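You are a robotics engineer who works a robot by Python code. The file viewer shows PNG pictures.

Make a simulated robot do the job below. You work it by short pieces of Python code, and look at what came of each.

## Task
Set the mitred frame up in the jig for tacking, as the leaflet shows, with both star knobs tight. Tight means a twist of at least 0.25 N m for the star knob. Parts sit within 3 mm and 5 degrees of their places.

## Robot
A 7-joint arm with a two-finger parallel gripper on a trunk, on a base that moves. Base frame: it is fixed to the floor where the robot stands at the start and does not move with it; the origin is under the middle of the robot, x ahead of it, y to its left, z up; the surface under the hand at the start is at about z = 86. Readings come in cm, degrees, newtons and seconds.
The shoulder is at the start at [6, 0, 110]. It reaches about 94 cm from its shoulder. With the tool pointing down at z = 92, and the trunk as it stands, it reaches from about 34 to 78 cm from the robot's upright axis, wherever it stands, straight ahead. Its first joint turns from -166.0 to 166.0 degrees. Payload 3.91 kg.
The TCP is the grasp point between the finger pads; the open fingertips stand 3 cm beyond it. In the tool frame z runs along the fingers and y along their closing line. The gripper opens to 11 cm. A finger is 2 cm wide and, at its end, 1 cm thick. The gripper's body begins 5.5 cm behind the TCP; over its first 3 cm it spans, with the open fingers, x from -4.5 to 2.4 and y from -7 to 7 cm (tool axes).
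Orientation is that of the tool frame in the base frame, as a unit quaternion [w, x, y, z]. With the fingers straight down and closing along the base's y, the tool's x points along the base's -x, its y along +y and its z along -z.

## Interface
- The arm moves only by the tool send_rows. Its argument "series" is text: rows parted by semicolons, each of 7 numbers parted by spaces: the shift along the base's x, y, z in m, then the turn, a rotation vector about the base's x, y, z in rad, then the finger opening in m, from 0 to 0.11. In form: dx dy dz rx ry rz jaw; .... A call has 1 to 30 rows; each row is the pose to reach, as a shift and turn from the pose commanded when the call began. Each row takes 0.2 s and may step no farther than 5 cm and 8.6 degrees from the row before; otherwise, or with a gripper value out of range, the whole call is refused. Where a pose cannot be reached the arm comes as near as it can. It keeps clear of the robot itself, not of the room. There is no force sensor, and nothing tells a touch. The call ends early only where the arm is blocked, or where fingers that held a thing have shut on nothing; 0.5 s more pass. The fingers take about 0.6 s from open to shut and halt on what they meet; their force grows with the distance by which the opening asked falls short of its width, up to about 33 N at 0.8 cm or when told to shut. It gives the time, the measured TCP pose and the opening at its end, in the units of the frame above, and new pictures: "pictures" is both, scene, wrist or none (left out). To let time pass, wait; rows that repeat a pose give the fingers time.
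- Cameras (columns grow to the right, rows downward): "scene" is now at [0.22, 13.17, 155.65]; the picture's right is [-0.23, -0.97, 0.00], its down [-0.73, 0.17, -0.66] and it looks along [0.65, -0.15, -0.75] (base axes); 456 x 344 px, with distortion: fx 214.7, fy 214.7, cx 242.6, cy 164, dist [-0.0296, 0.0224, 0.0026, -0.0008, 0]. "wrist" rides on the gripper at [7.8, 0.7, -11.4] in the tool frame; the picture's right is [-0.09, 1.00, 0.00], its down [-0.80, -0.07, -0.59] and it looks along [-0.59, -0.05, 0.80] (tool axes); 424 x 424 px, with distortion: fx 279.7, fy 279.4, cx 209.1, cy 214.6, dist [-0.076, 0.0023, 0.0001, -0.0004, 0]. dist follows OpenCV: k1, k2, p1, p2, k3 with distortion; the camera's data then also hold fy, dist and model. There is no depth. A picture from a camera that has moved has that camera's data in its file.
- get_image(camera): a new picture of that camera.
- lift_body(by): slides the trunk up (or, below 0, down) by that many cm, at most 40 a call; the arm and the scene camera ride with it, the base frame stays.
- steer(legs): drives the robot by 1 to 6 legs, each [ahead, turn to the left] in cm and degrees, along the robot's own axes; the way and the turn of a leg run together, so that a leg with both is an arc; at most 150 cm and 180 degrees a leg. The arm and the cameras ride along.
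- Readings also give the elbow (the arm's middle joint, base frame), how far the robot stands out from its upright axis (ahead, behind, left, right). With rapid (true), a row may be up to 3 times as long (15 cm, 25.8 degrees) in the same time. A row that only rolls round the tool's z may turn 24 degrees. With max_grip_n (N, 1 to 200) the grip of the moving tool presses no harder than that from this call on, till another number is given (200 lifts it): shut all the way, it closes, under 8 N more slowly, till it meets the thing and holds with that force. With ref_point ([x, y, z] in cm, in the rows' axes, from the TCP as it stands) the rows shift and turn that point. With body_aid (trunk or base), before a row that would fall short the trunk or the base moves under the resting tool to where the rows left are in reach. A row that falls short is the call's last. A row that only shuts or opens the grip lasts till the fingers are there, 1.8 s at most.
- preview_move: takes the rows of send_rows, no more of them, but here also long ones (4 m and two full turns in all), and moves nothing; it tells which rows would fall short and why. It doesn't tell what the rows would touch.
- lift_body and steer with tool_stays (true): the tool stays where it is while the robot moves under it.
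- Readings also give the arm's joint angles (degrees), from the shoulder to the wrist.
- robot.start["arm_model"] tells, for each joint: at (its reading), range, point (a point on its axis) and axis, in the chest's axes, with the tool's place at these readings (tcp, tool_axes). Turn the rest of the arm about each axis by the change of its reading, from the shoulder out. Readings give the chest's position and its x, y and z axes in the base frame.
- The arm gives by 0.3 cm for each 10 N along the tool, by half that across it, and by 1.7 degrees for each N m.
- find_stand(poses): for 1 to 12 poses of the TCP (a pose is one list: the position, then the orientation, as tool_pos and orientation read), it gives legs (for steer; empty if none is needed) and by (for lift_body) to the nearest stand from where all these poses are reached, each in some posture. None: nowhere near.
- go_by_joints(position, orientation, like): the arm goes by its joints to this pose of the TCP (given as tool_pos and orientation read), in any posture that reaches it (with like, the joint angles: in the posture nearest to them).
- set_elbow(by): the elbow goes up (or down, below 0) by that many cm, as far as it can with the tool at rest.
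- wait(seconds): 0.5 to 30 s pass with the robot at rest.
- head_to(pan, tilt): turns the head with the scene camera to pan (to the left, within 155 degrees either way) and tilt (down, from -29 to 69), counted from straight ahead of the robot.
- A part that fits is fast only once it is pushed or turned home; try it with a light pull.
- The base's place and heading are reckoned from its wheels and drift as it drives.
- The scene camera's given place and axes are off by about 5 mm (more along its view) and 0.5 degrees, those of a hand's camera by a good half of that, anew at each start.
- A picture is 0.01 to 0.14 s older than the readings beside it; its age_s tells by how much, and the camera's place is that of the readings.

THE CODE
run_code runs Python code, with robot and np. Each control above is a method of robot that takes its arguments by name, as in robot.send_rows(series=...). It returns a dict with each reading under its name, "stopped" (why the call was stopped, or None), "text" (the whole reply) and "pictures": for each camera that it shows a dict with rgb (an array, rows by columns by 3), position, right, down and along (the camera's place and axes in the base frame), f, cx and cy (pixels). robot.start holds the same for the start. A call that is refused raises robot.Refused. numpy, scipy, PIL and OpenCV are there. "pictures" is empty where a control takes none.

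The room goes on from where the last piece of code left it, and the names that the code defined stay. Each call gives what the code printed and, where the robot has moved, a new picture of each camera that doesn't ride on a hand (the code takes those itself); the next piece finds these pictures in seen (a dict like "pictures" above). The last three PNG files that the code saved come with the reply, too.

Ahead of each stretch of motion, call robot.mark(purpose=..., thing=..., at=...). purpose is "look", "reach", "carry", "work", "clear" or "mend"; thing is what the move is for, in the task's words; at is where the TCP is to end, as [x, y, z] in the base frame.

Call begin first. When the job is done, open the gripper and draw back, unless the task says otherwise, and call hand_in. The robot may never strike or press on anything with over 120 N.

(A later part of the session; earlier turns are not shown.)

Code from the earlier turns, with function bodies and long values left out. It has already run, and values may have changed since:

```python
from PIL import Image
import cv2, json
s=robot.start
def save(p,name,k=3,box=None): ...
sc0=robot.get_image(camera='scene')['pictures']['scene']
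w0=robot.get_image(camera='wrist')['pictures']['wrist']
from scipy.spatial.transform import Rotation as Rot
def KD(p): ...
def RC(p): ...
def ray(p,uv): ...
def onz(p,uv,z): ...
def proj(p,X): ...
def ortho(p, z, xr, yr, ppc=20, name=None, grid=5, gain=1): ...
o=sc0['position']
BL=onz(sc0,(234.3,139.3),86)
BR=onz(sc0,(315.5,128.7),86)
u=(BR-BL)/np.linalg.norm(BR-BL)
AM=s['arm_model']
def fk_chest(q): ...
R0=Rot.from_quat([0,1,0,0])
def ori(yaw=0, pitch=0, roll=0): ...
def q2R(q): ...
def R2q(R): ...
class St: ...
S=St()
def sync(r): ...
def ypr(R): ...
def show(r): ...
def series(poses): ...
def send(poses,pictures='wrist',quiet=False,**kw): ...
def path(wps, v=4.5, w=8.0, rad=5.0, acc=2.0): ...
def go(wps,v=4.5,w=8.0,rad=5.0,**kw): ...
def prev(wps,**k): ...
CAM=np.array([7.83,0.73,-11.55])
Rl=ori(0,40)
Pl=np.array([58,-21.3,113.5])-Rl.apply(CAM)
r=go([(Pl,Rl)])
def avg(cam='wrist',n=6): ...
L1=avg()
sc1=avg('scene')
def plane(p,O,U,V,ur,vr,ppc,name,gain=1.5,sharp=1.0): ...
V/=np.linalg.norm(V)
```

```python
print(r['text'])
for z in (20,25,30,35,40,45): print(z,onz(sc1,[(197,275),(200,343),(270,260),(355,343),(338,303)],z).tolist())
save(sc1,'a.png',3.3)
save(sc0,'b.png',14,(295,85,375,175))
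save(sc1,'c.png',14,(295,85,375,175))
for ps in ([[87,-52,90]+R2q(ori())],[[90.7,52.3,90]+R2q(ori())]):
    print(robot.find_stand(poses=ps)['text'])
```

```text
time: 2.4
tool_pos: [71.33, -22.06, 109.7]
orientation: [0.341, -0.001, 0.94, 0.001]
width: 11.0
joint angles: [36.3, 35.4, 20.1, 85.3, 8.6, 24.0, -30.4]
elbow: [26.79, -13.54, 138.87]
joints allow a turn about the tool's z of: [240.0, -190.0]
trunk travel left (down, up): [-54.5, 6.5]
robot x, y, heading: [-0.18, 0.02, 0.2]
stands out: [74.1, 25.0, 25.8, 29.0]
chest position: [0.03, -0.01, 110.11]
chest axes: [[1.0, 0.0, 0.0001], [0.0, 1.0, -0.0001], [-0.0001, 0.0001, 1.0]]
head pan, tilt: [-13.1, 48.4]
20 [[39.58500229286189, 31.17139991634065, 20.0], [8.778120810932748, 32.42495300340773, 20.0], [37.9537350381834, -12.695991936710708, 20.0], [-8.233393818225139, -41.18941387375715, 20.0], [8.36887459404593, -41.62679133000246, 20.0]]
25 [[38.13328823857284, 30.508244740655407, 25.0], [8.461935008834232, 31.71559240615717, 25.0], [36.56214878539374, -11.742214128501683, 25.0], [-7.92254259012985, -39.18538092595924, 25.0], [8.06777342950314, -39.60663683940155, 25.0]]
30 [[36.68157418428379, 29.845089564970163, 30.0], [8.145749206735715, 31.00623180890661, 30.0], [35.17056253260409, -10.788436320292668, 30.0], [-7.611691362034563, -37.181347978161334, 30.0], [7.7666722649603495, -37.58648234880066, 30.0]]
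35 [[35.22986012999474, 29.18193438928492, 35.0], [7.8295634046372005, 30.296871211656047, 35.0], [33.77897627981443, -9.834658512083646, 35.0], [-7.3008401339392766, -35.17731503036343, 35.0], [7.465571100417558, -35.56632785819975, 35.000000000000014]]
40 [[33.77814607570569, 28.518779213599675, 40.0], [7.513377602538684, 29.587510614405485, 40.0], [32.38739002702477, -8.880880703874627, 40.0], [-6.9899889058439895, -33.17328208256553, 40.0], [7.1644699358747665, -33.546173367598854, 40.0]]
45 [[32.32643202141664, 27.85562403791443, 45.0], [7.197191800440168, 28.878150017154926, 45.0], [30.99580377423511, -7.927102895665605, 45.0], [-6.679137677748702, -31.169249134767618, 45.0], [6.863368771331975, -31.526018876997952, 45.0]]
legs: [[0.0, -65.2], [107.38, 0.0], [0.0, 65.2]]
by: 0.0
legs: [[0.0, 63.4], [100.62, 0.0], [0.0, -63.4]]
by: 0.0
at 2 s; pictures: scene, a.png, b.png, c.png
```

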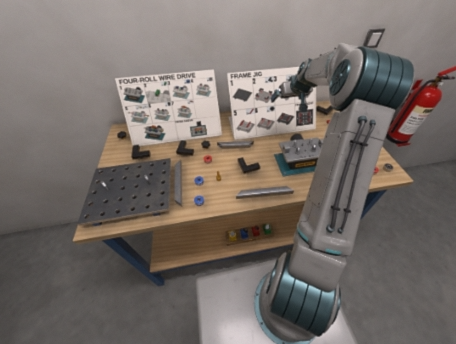

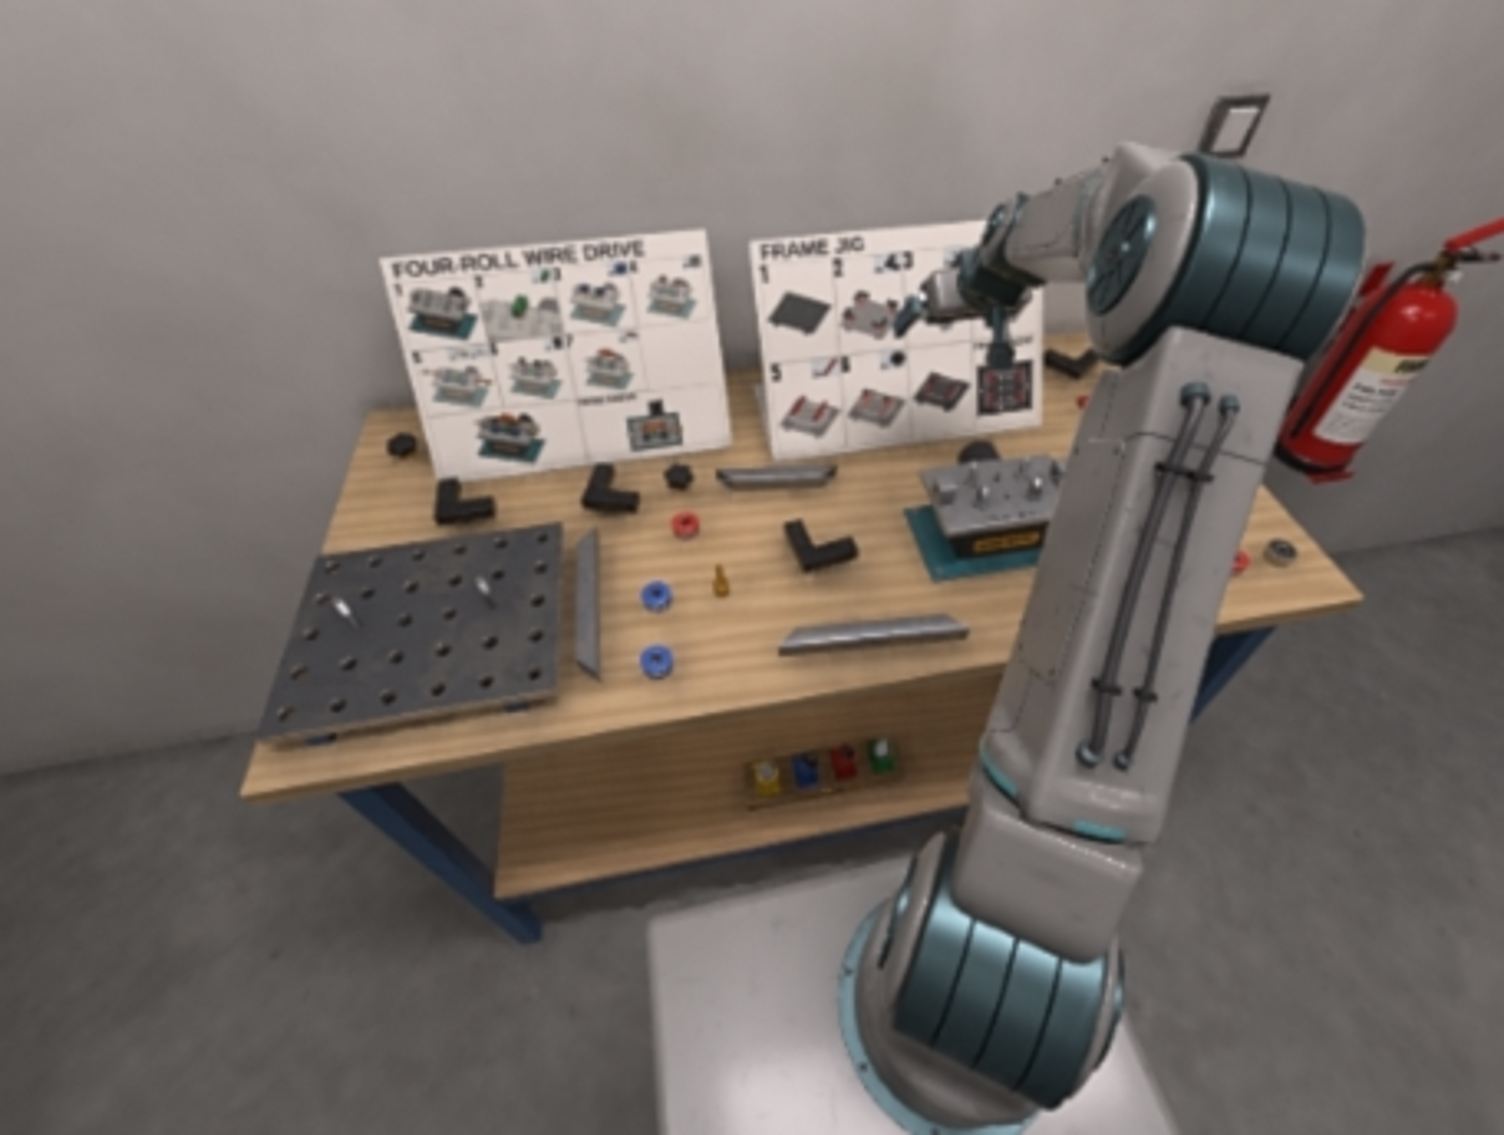

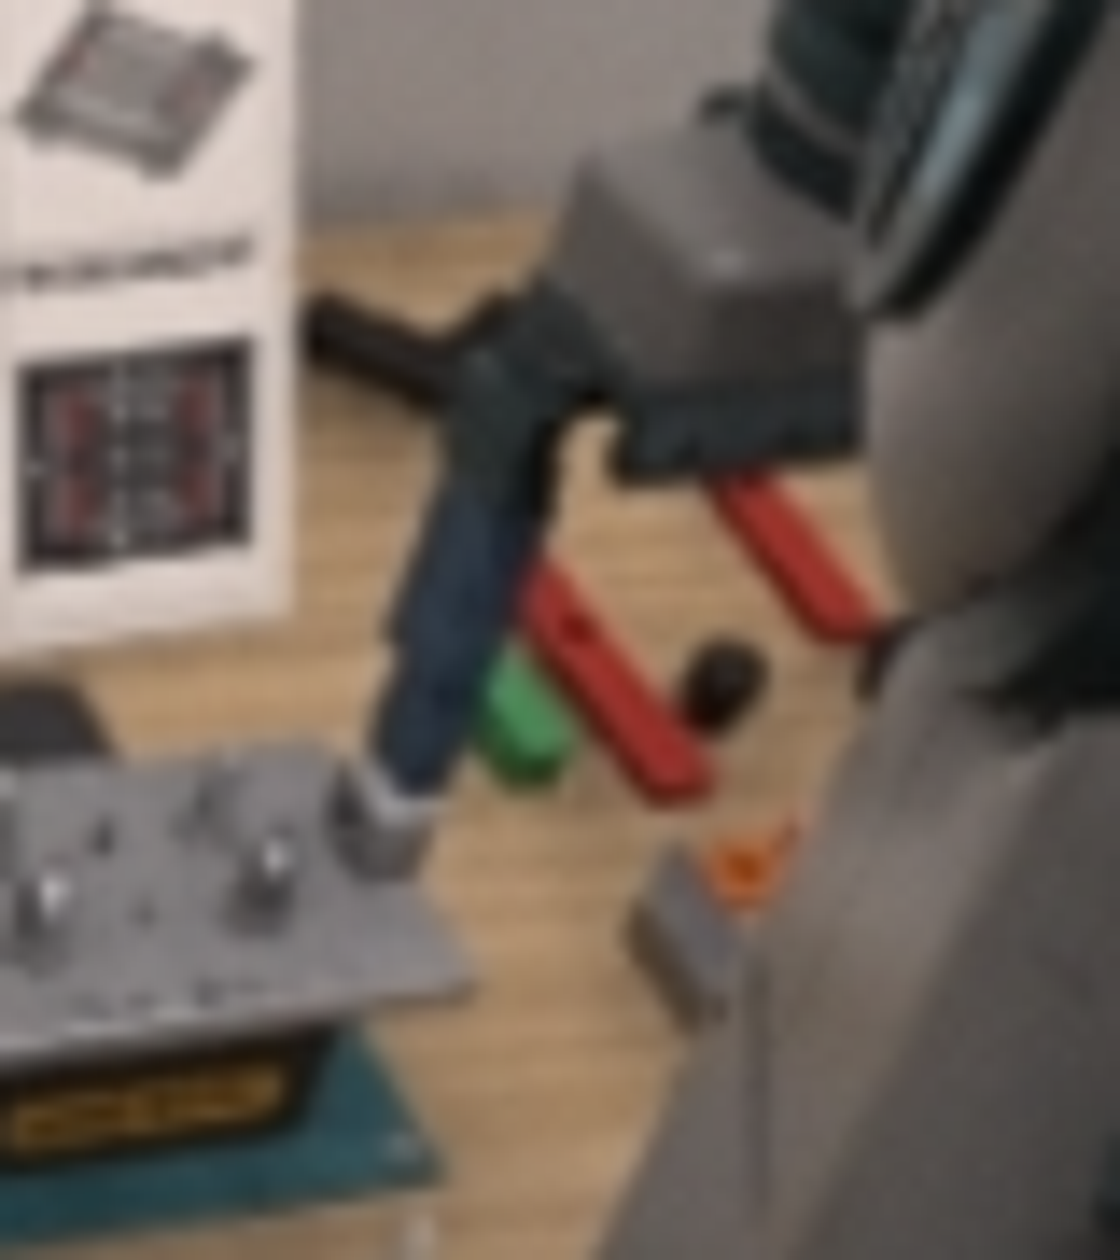

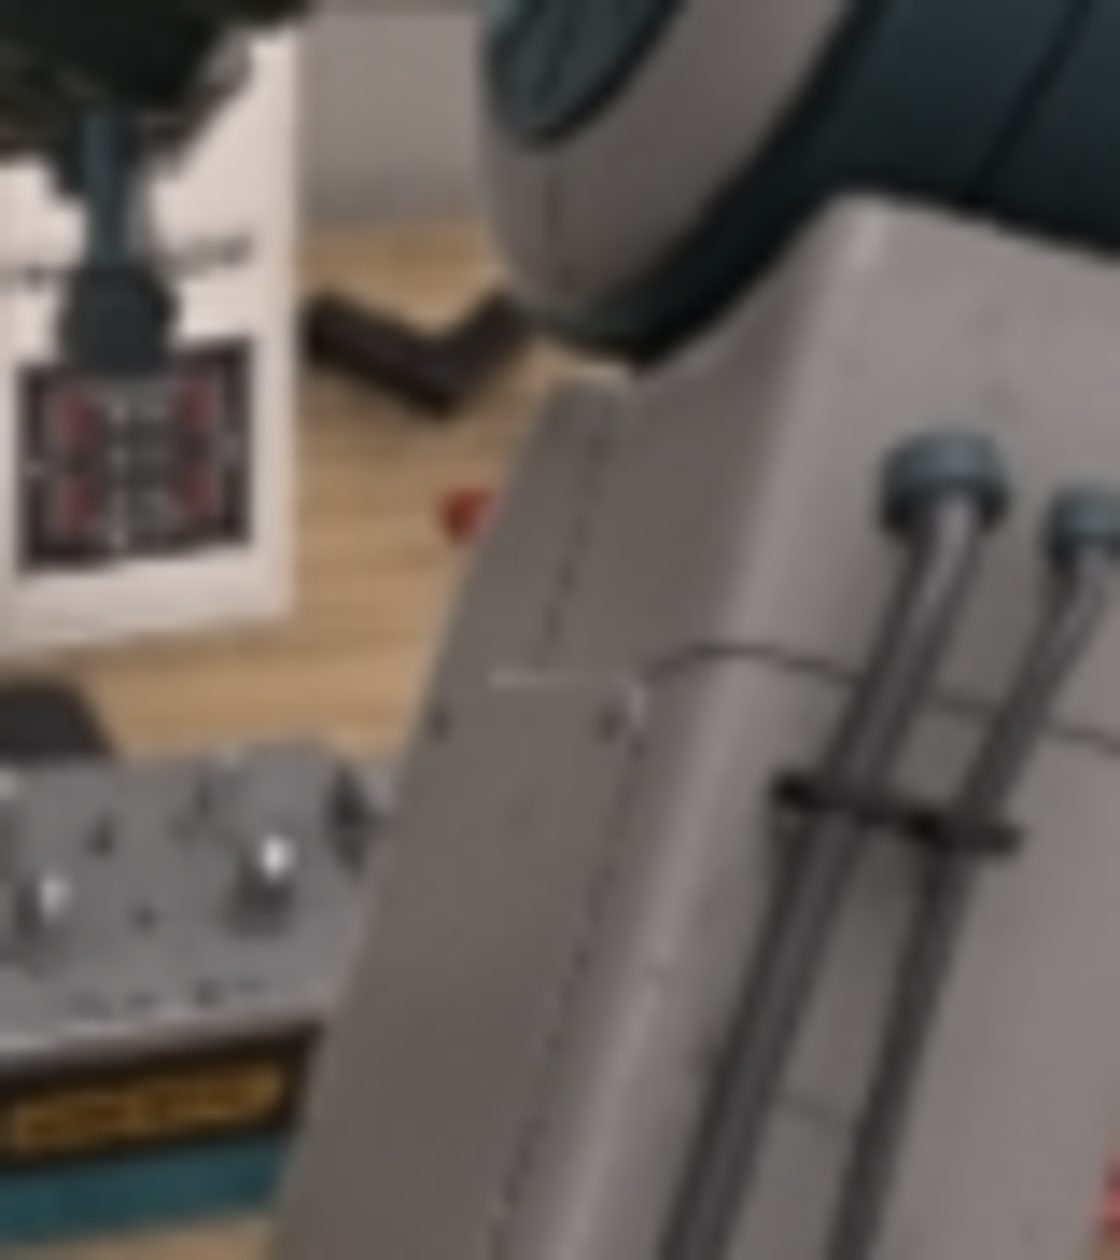

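```python
save(sc1,'a.png',9,(130,225,300,300))
g=(255*(w0['rgb']/255.)**0.6).astype(np.uint8); save(g,'b.png',3.5,(0,0,424,100))
print(onz(sc1,[(157,285),(164,284),(163,278)],0))
for z in (15,20,25,30,35): print(z,onz(sc1,[(150.5,271.5),(290,244.5)],z).round(1).tolist(),onz(w0,[(101,61.5),(250,51),(420,46.5)],z).round(1).tolist())
print(onz(sc1,[(197,275),(200,343),(270,260),(355,343),(343,320)],94).round(1))
print(onz(sc1,[(317.5,107),(326.5,111),(331.5,106.5)],88.8))
```

```text
[[45.26 59.66  0.  ]
 [44.83 55.24  0.  ]
 [48.63 55.92  0.  ]]
15 [[49.4, 59.3, 15.0], [45.7, -29.5, 15.0]] [[41.6, -66.3, 15.0], [43.4, -11.3, 15.0], [44.7, 52.7, 15.0]]
20 [[47.6, 57.6, 20.0], [44.1, -28.0, 20.0]] [[41.1, -64.5, 20.0], [42.9, -11.9, 20.0], [44.1, 49.3, 20.0]]
25 [[45.9, 56.0, 25.0], [42.4, -26.5, 25.0]] [[40.7, -62.7, 25.0], [42.4, -12.5, 25.0], [43.5, 45.9, 25.0]]
30 [[44.1, 54.4, 30.0], [40.8, -25.0, 30.0]] [[40.2, -60.9, 30.0], [41.8, -13.1, 30.0], [43.0, 42.5, 30.0]]
35 [[42.4, 52.7, 35.0], [39.2, -23.4, 35.0]] [[39.8, -59.1, 35.0], [41.3, -13.7, 35.0], [42.4, 39.1, 35.0]]
[[ 18.1  21.4  94. ]
 [  4.1  21.9  94. ]
 [ 17.4   1.4  94. ]
 [ -3.6 -11.5  94. ]
 [  0.6 -11.1  94. ]]
[[ 89.52 -49.9   88.8 ]
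 [ 84.98 -52.94  88.8 ]
 [ 88.29 -57.75  88.8 ]]
at 2 s; pictures: a.png, b.png
```

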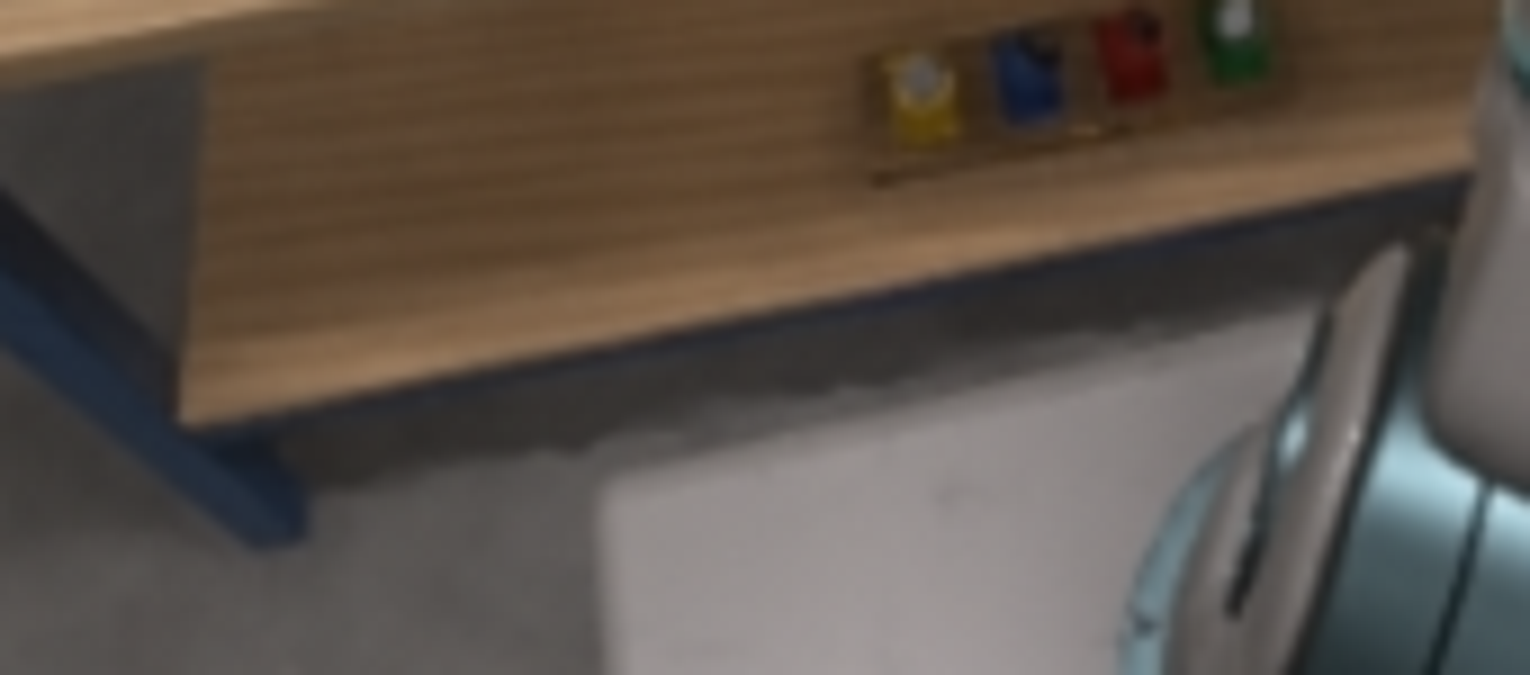

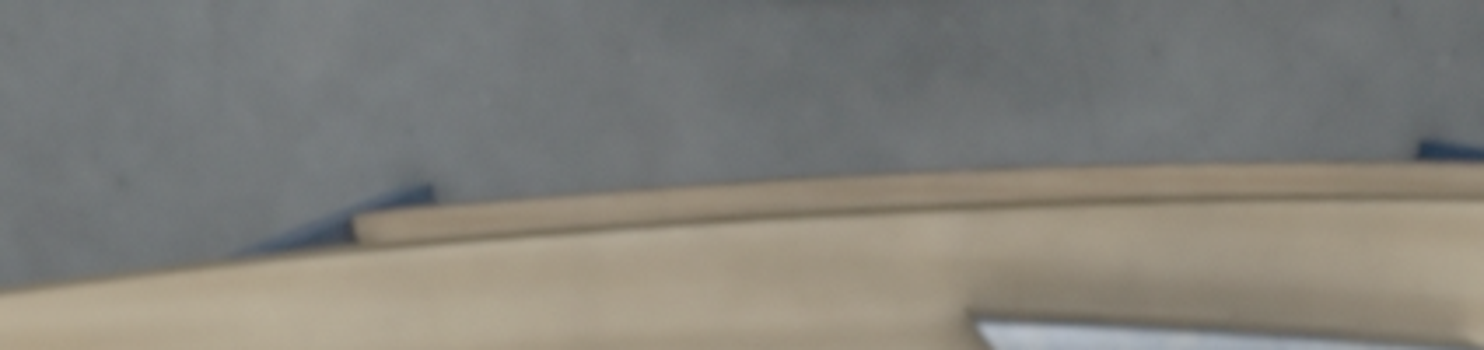

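```python
robot.mark(purpose='look',thing='way to the far corner stop',at=S.P.tolist())
r=robot.head_to(pan=-78,tilt=46)
sc2=r['pictures']['scene']; save(sc2,'a.png',2.5); print(sc2['position'])
```

```text
[ -5.93   6.88 155.99]
at 4 s; pictures: scene, a.png
```

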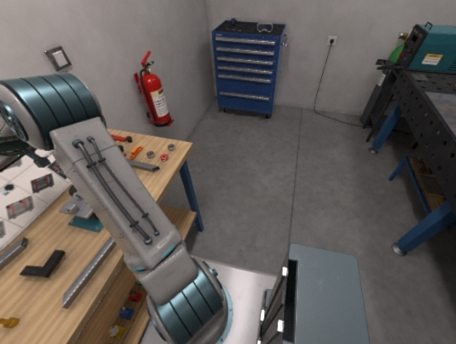

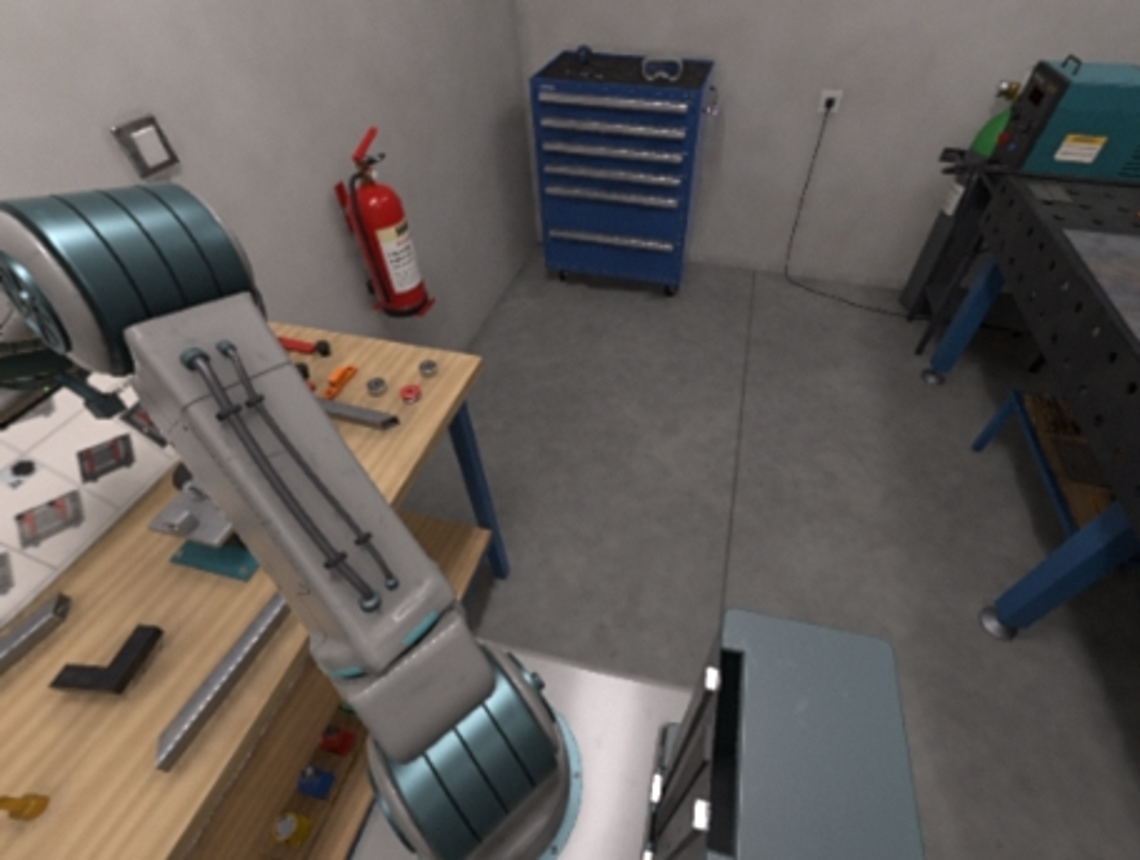

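```python
print(onz(sc2,[(398,249),(373,151),(201,231)],0), onz(sc2,[(192,143)],86))
def steer(legs,**k):
    r=robot.steer(legs=legs,**k); sync(r); show(r); print('stands out',r['stands out']); return r
robot.mark(purpose='reach',thing='corner stop',at=[87.7,-56,90.5])
r=go([([62,-18,110],ori(-55,0),7.0)],pictures=None)
r=steer([[0,-90],[27,0]])
w=avg(); save((255*(w['rgb'][::-1,::-1]/255.)**0.7).astype(np.uint8),'a.png',3,(0,140,424,424))
ortho(w,25,(-40,60),(-100,0),10,'b.png',grid=10,gain=1.5)
```

```text
[[-104.7   -79.35    0.  ]
 [-108.98 -189.04    0.  ]
 [  41.86  -62.9     0.  ]] [ 35.89 -68.22  86.  ]
t 6.5 stopped None | pos [62.04, -18.04, 110.03] cmd [ 62. -18. 110.] ypr [-55.03   0.    -0.26] w 7.15 | q [12.3, 35.0, -8.9, 75.5, 5.3, 70.1, 33.6] base [-0.18, 0.02, 0.2] chest z 110.11
t 12.3 stopped None | pos [-18.02, -89.03, 110.08] cmd [-18.02 -89.03 110.08] ypr [-145.09   -0.18   -0.18] w 7.15 | q [12.3, 35.1, -8.9, 75.3, 5.3, 70.2, 33.6] base [0.06, -27.54, -89.9] chest z 109.99
stands out [68.0, 25.4, 25.8, 25.8]
at 12 s; pictures: scene, a.png, b.png
```

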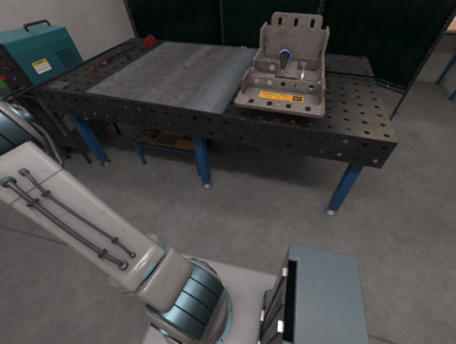

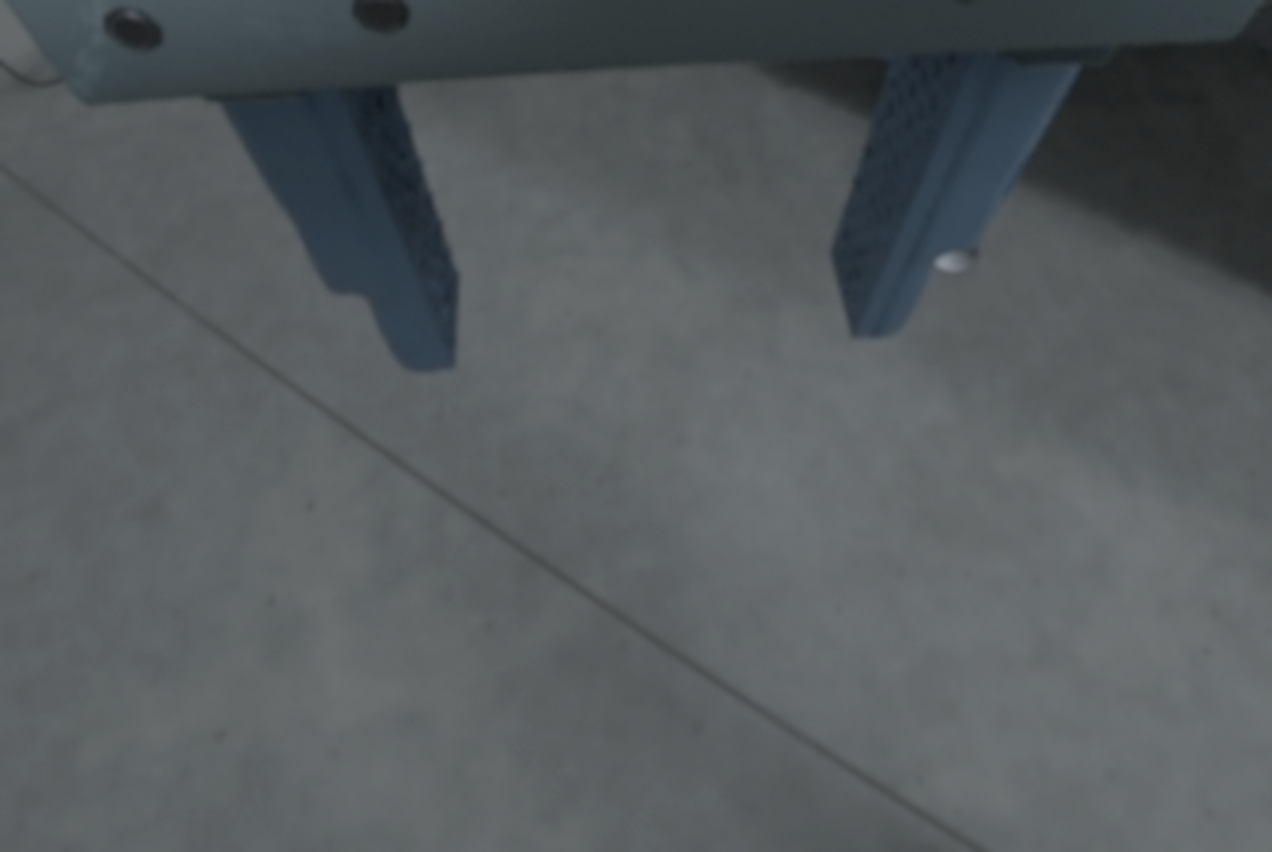

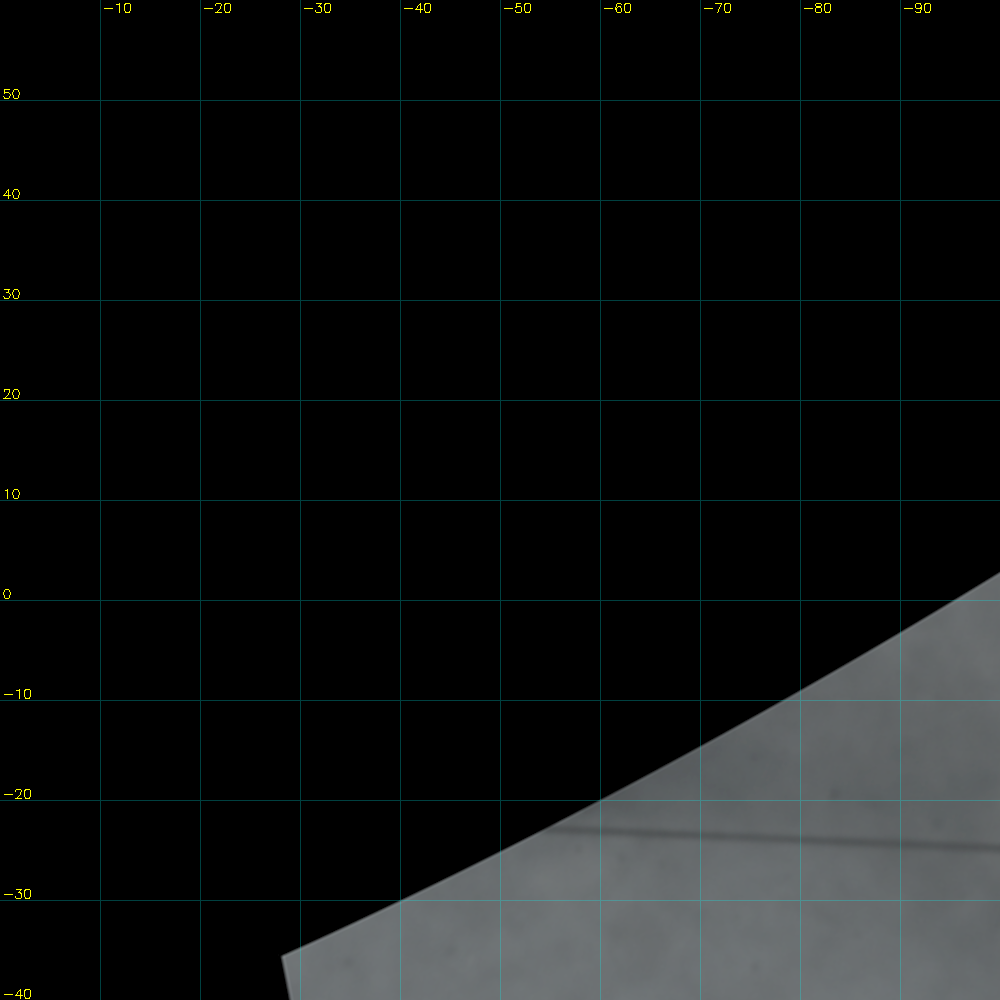

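```python
wF7=w
r=steer([[15.0,88],[3,0]])
w=avg(); wD0=w
def view(w,name='a.png',k=3,g=0.7,box=(0,140,424,424)):
    src=w.get('f32',w['rgb']).astype(np.float32); src=np.clip(src+0.8*(src-cv2.GaussianBlur(src,(0,0),1.2)),0,255)
    save((255*(src[::-1,::-1]/255.)**g).astype(np.uint8),name,k,box)
view(w); ortho(w,87,(55,95),(-80,-35),25,'b.png',gain=1.5)
sc3=avg('scene'); save(sc3,'c.png',2.5)
```

```text
t 17.5 stopped None | pos [74.02, -57.32, 110.15] cmd [ 74.02 -57.32 110.15] ypr [-57.07  -0.05  -0.16] w 7.15 | q [12.3, 35.0, -8.9, 75.4, 5.3, 70.2, 33.6] base [12.79, -37.15, -2.1] chest z 109.98
stands out [68.1, 25.0, 25.8, 25.8]
at 18 s; pictures: scene, a.png, b.png, c.png
```

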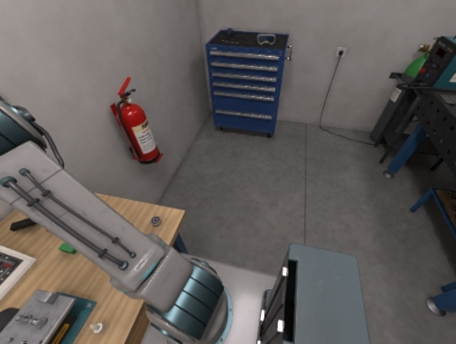

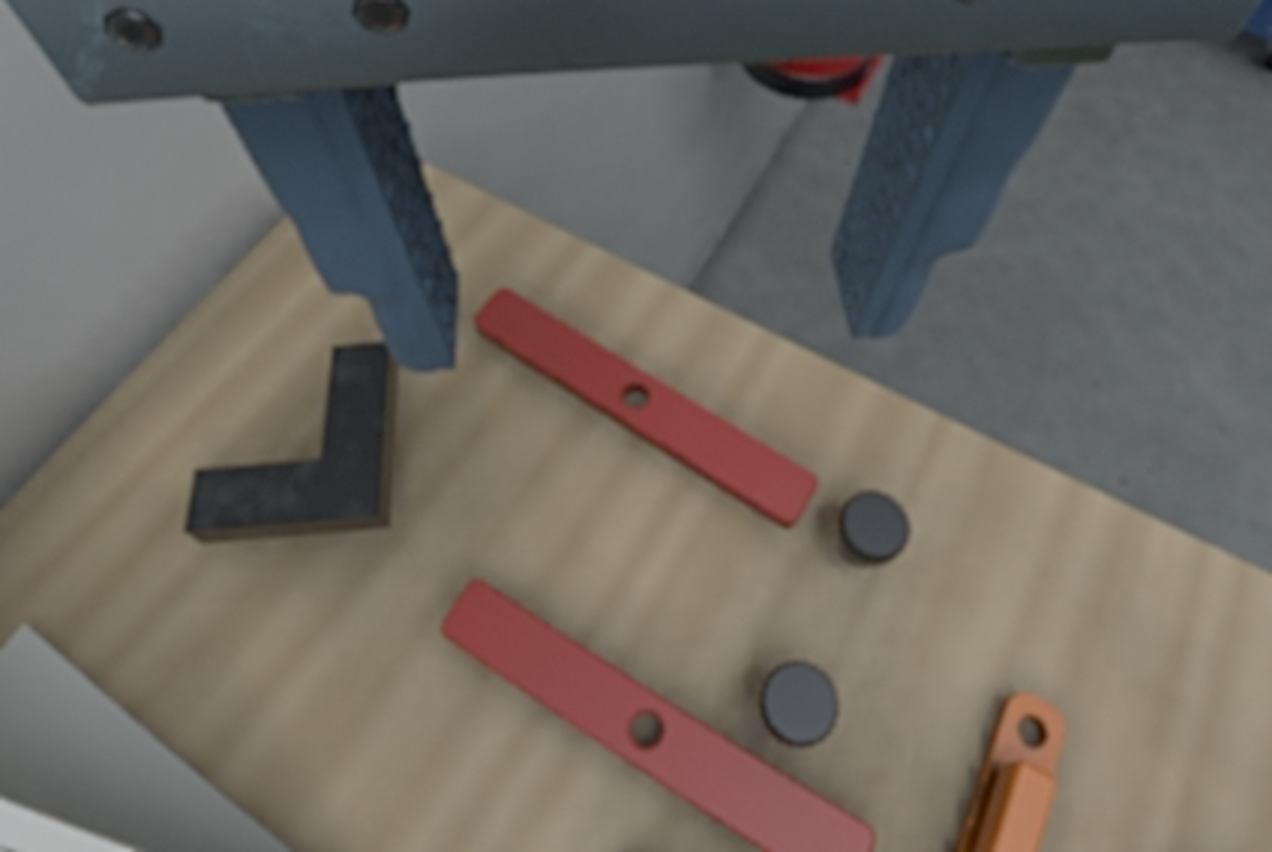

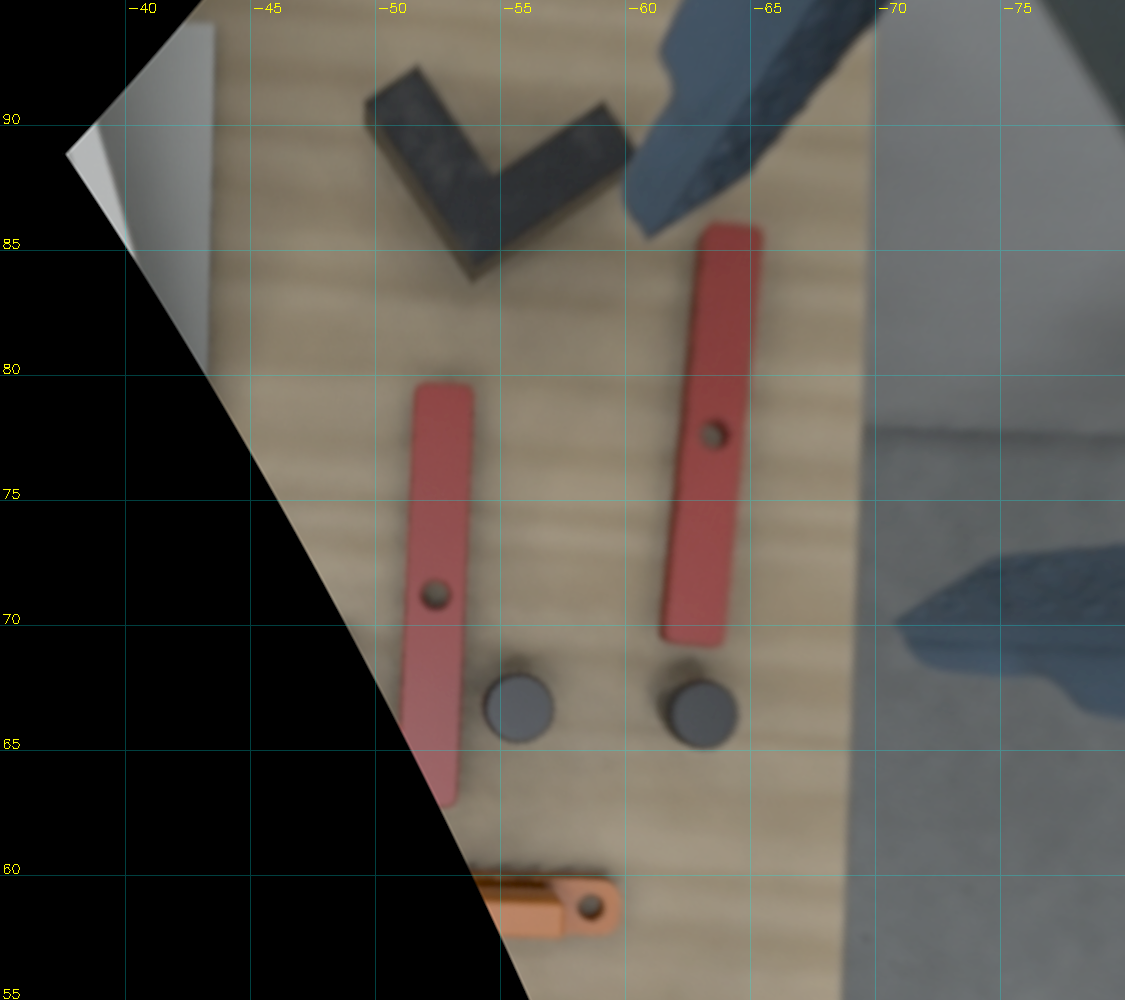

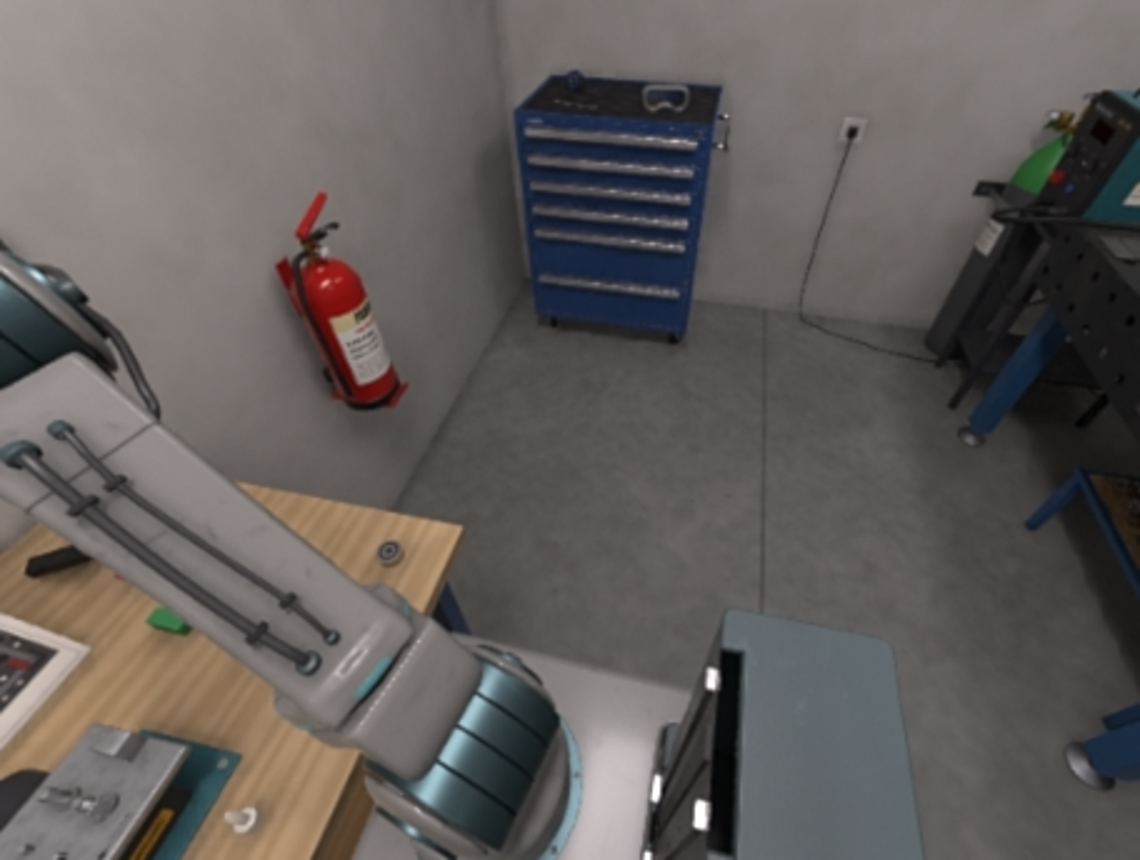

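```python
from scipy.optimize import least_squares
from scipy.ndimage import map_coordinates
def vuv(XY,k=3,box=(0,140)):
    XY=np.array(XY,float).reshape(-1,2); return 423-((XY+0.5)/k-0.5+np.array(box[:2]))
def rz(a): a=np.radians(a); return np.array([[np.cos(a),-np.sin(a),0],[np.sin(a),np.cos(a),0],[0,0,1]])
def Lpoly(w=2.4,a=None):
    h=w/2; e=5+h if a is None else a-h
    return np.array([[-h,-h,0],[e,-h,0],[e,h,0],[h,h,0],[h,e,0],[-h,e,0]])
uv=vuv([(379,513),(388,344),(333,348),(322,459),(197,470),(186,530)])
f=lambda x:(proj(wD0,Lpoly(x[4])@rz(x[3]).T+x[:3])-uv).ravel()
o=least_squares(f,[85,-53,89,-57,2.4]); print(o.x,np.abs(o.fun).max())
D=o.x; G=D[:3]+rz(D[3])@[3.3,0,0]; print(G)
prev([([G[0],G[1],97.5],ori(D[3],0),5.5),([G[0],G[1],90],None,None)])
```

```text
[ 85.27 -54.15  88.93 -55.56   2.39] 0.49839035121527786
[ 87.14 -56.87  88.93]
8 every row is in reach
at 18 s; pictures: scene
```

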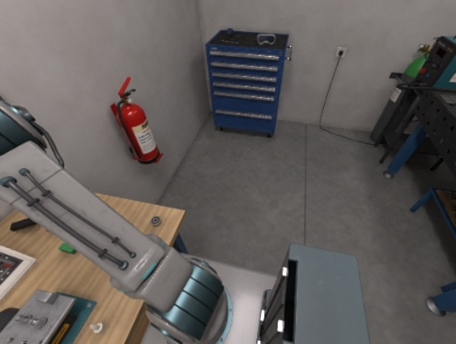

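```python
def snap(n=5):
    w=avg('wrist',n); w['tp']=np.array(S.last['tool_pos']); w['tR']=q2R(S.last['orientation']); w['width']=S.last['width']; w['q']=S.last['joint angles']; w['cP']=S.P.copy(); w['cR']=S.R; return w
wD0['tp']=S.P.copy(); wD0['tR']=S.R
r=go([([G[0],G[1],96.5],ori(D[3],0),5.0)],pictures=None)
wD1=w=snap(); view(w)
for p in (wD0,wD1):
    print(p['tR'].inv().apply(p['position']-p['tp']), (p['tR'].inv().as_matrix()@RC(p)).round(4).tolist())
print(r['text'])
```

```text
t 19.2 stopped None | pos [87.08, -56.82, 96.39] cmd [ 87.14 -56.87  96.5 ] ypr [-55.28   0.15  -0.05] w 5.18 | q [11.6, 66.5, -7.3, 37.8, 6.7, 75.8, 37.2] base [12.79, -37.15, -2.1] chest z 109.98
[  7.84   0.72 -11.24] [[-0.0874, -0.8008, -0.5925], [0.9962, -0.0696, -0.0529], [0.0011, -0.5949, 0.8038]]
[  7.8    0.82 -11.25] [[-0.0885, -0.8, -0.5934], [0.9961, -0.0713, -0.0524], [-0.0003, -0.5957, 0.8032]]
time: 19.2
tool_pos: [87.08, -56.82, 96.39]
orientation: [0.001, 0.464, 0.886, -0.001]
width: 5.18
joint angles: [11.6, 66.5, -7.3, 37.8, 6.7, 75.8, 37.2]
elbow: [53.79, -46.16, 121.91]
joints allow a turn about the tool's z of: [140.0, -220.0]
trunk travel left (down, up): [-54.5, 6.5]
robot x, y, heading: [12.79, -37.15, -2.1]
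stands out: [81.0, 25.0, 25.8, 25.8]
chest position: [12.52, -37.07, 109.98]
chest axes: [[0.9994, -0.035, 0.0001], [0.035, 0.9994, -0.0001], [-0.0001, 0.0001, 1.0]]
head pan, tilt: [-78.1, 46.0]
at 19 s; pictures: scene, a.png
```

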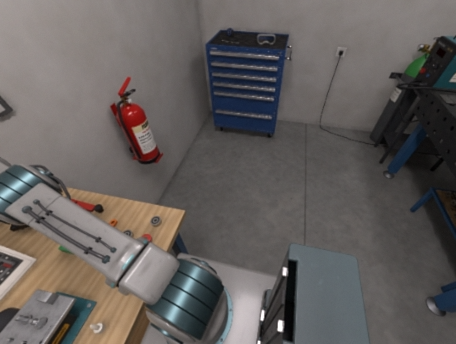

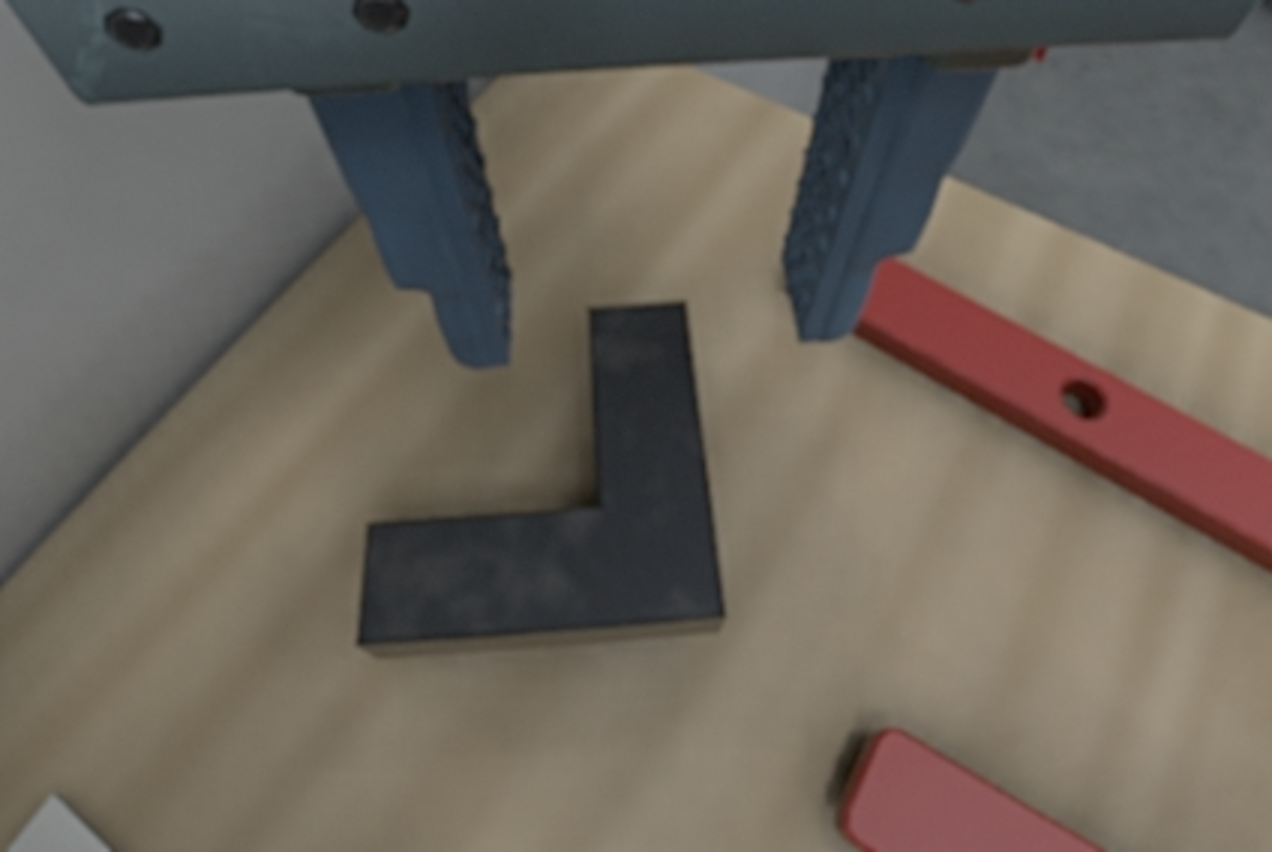

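```python
def edgepts(p,A,B,n=None,rng=2.5,trim=2.5,pol=0,mask=None):
    # subpixel edge points near projected 3D segment A-B. returns uv, strength
    a,b=proj(p,A),proj(p,B); Lp=np.linalg.norm(b-a)
    if Lp<2*trim+1: return np.zeros((0,2)),np.zeros(0)
    n=n or max(3,int(Lp/1.5)); t=np.linspace(trim/Lp,1-trim/Lp,n)
    X=A+np.outer(t,B-A); c=proj(p,X); d=proj(p,X+1e-3*(B-A))-c; d/=np.linalg.norm(d,axis=1)[:,None]
    return search(p,c,np.c_[-d[:,1],d[:,0]],rng,pol,mask)
def search(p,c,nrm,rng,pol=0,mask=None):
    im=p['f32']; ss=np.arange(-rng-0.5,rng+0.51,0.1); out=[];st=[]
    H,W=im.shape[:2]
    for ci,ni in zip(c,nrm):
        if not(3<ci[0]<W-4 and 3<ci[1]<H-4): continue
        if mask is not None and mask[int(round(ci[1])),int(round(ci[0]))]: continue
        q=ci+np.outer(ss,ni); x0,y0=np.maximum(np.floor(q.min(0)).astype(int)-4,0); x1,y1=np.ceil(q.max(0)).astype(int)+5
        v=np.stack([map_coordinates(im[y0:y1,x0:x1,k],[q[:,1]-y0,q[:,0]-x0],order=3,mode='nearest') for k in range(3)],1)
        g=v[10:]-v[:-10]
        m=np.linalg.norm(g,axis=1) if pol==0 else pol*g.sum(1)/np.sqrt(3)
        i=int(np.argmax(m))
        if i==0 or i==len(m)-1: continue
        out.append(ci+ni*ss[i+5]); st.append(m[i])
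    return np.array(out).reshape(-1,2),np.array(st)
def segres(p,A,B,uv):
    o=np.array(p['position']); n=np.cross(A-o,B-o); n/=np.linalg.norm(n); return ray(p,uv)@n*p['f']
def fitsegs(views,model,x0,free=None,rngs=(4,2,1.5),minst=4,masks=None,prior=None,quiet=False):
    x=np.array(x0,float); free=list(range(len(x))) if free is None else free
    for rg in rngs:
        obs=[]
        for vi,p in enumerate(views):
            for si,sg in enumerate(model(x)):
                uv,st=edgepts(p,sg[0],sg[1],rng=rg,mask=None if masks is None else masks[vi],pol=sg[2] if len(sg)>2 else 0)
                uv=uv[st>minst]
                if len(uv): obs.append((vi,si,uv))
        def f(z):
            y=x.copy(); y[free]=z; m=model(y)
            rr=[segres(views[vi],m[si][0],m[si][1],uv) for vi,si,uv in obs]
            if prior: rr.append(prior(y))
            return np.concatenate(rr)
        o=least_squares(f,x[free],loss='soft_l1',f_scale=0.25); x[free]=o.x
    if not quiet: print('fit',x.round(3).tolist(),'n',len(o.fun),'med',np.median(np.abs(o.fun)).round(3),'rms',np.sqrt(np.mean(o.fun**2)).round(3))
    fitsegs.obs=obs
    return x
def closed(Pp): return [(Pp[i],Pp[(i+1)%len(Pp)]) for i in range(len(Pp))]
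def Lmodel(x): return closed(Lpoly(x[4],x[5])@rz(x[3]).T+x[:3])
def overlay(p,segs=(),name='a.png',k=3,g=0.7,box=(0,140,424,424),pts=(),uvs=()):
    src=p['f32']; src=np.clip(src+0.8*(src-cv2.GaussianBlur(src,(0,0),1.2)),0,255)
    im=Image.fromarray((255*(src[::-1,::-1]/255.)**g).astype(np.uint8)).crop(box); im=np.array(im.resize((int(im.width*k),int(im.height*k)),Image.BICUBIC))
    tr=lambda uv:((423-np.array(uv).reshape(-1,2)-np.array(box[:2])+0.5)*k-0.5)
    for sg in segs:
        q=tr(proj(p,sg[0]+np.outer(np.linspace(0,1,8),sg[1]-sg[0]))); cv2.polylines(im,[(q*16).astype(np.int32)],False,(0,255,0),1,cv2.LINE_AA,4)
    for X in pts:
        q=tr(proj(p,X))[0]; cv2.circle(im,(int(q[0]*16),int(q[1]*16)),32,(255,0,0),-1,cv2.LINE_AA,4)
    for q in (tr(uvs) if len(uvs) else []): cv2.circle(im,(int(q[0]*16),int(q[1]*16)),16,(255,255,0),-1,cv2.LINE_AA,4)
    Image.fromarray(im).save(name)
x0=list(D)+[7.4]
fitsegs([wD0],Lmodel,x0,[0,1,3,4,5]); fitsegs([wD1],Lmodel,x0,[0,1,3,4,5]); D1=fitsegs([wD0,wD1],Lmodel,x0)
CAMP=np.array([7.82,0.74,-11.4]); CAMR=Rot.from_matrix(np.mean([p['tR'].inv().as_matrix()@RC(p) for p in (wD0,wD1)]+[R0.inv().as_matrix()@RC(w0)],0))
def toolof(p):
    R=Rot.from_matrix(RC(p))*CAMR.inv(); return np.array(p['position'])-R.apply(CAMP),R
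def fingers(p,wd=None):
    P,R=toolof(p); wd=wd or p['width']; out=[]
    for sg in (1,-1):
        c=np.array([[1,0,-3],[1,0,3],[-1,0,3],[-1,0,-3]],float)+[0,sg*wd/2,0]; c=R.apply(c)+P; out+=closed(c)[:3]
    return out
print(toolof(wD1)[0],ypr(toolof(wD1)[1]))
overlay(wD1,Lmodel(D1)+fingers(wD1),'a.png',6,box=(100,190,330,370))
for z in (87,87.2,87.4,87.6): print(z,(onz(wD1,vuv([(376,656),(721,630)]),z)-D1[:3])@rz(D1[3]))
```

```text
fit [84.958, -54.043, 88.929, -55.915, 2.975, 8.018] n 161 med 0.092 rms 0.17
fit [85.225, -53.994, 88.929, -55.766, 2.532, 7.6] n 293 med 0.089 rms 0.193
fit [85.233, -54.013, 88.858, -55.758, 2.542, 7.628] n 416 med 0.095 rms 0.344
[ 87.16 -56.8   96.25] [-55.32   0.2   -0.01]
87 [[-1.21  6.44 -1.86]
 [-1.22 -1.33 -1.86]]
87.2 [[-1.24  6.38 -1.66]
 [-1.25 -1.31 -1.66]]
87.4 [[-1.28  6.33 -1.46]
 [-1.28 -1.29 -1.46]]
87.6 [[-1.31  6.27 -1.26]
 [-1.31 -1.27 -1.26]]
at 19 s; pictures: a.png
```

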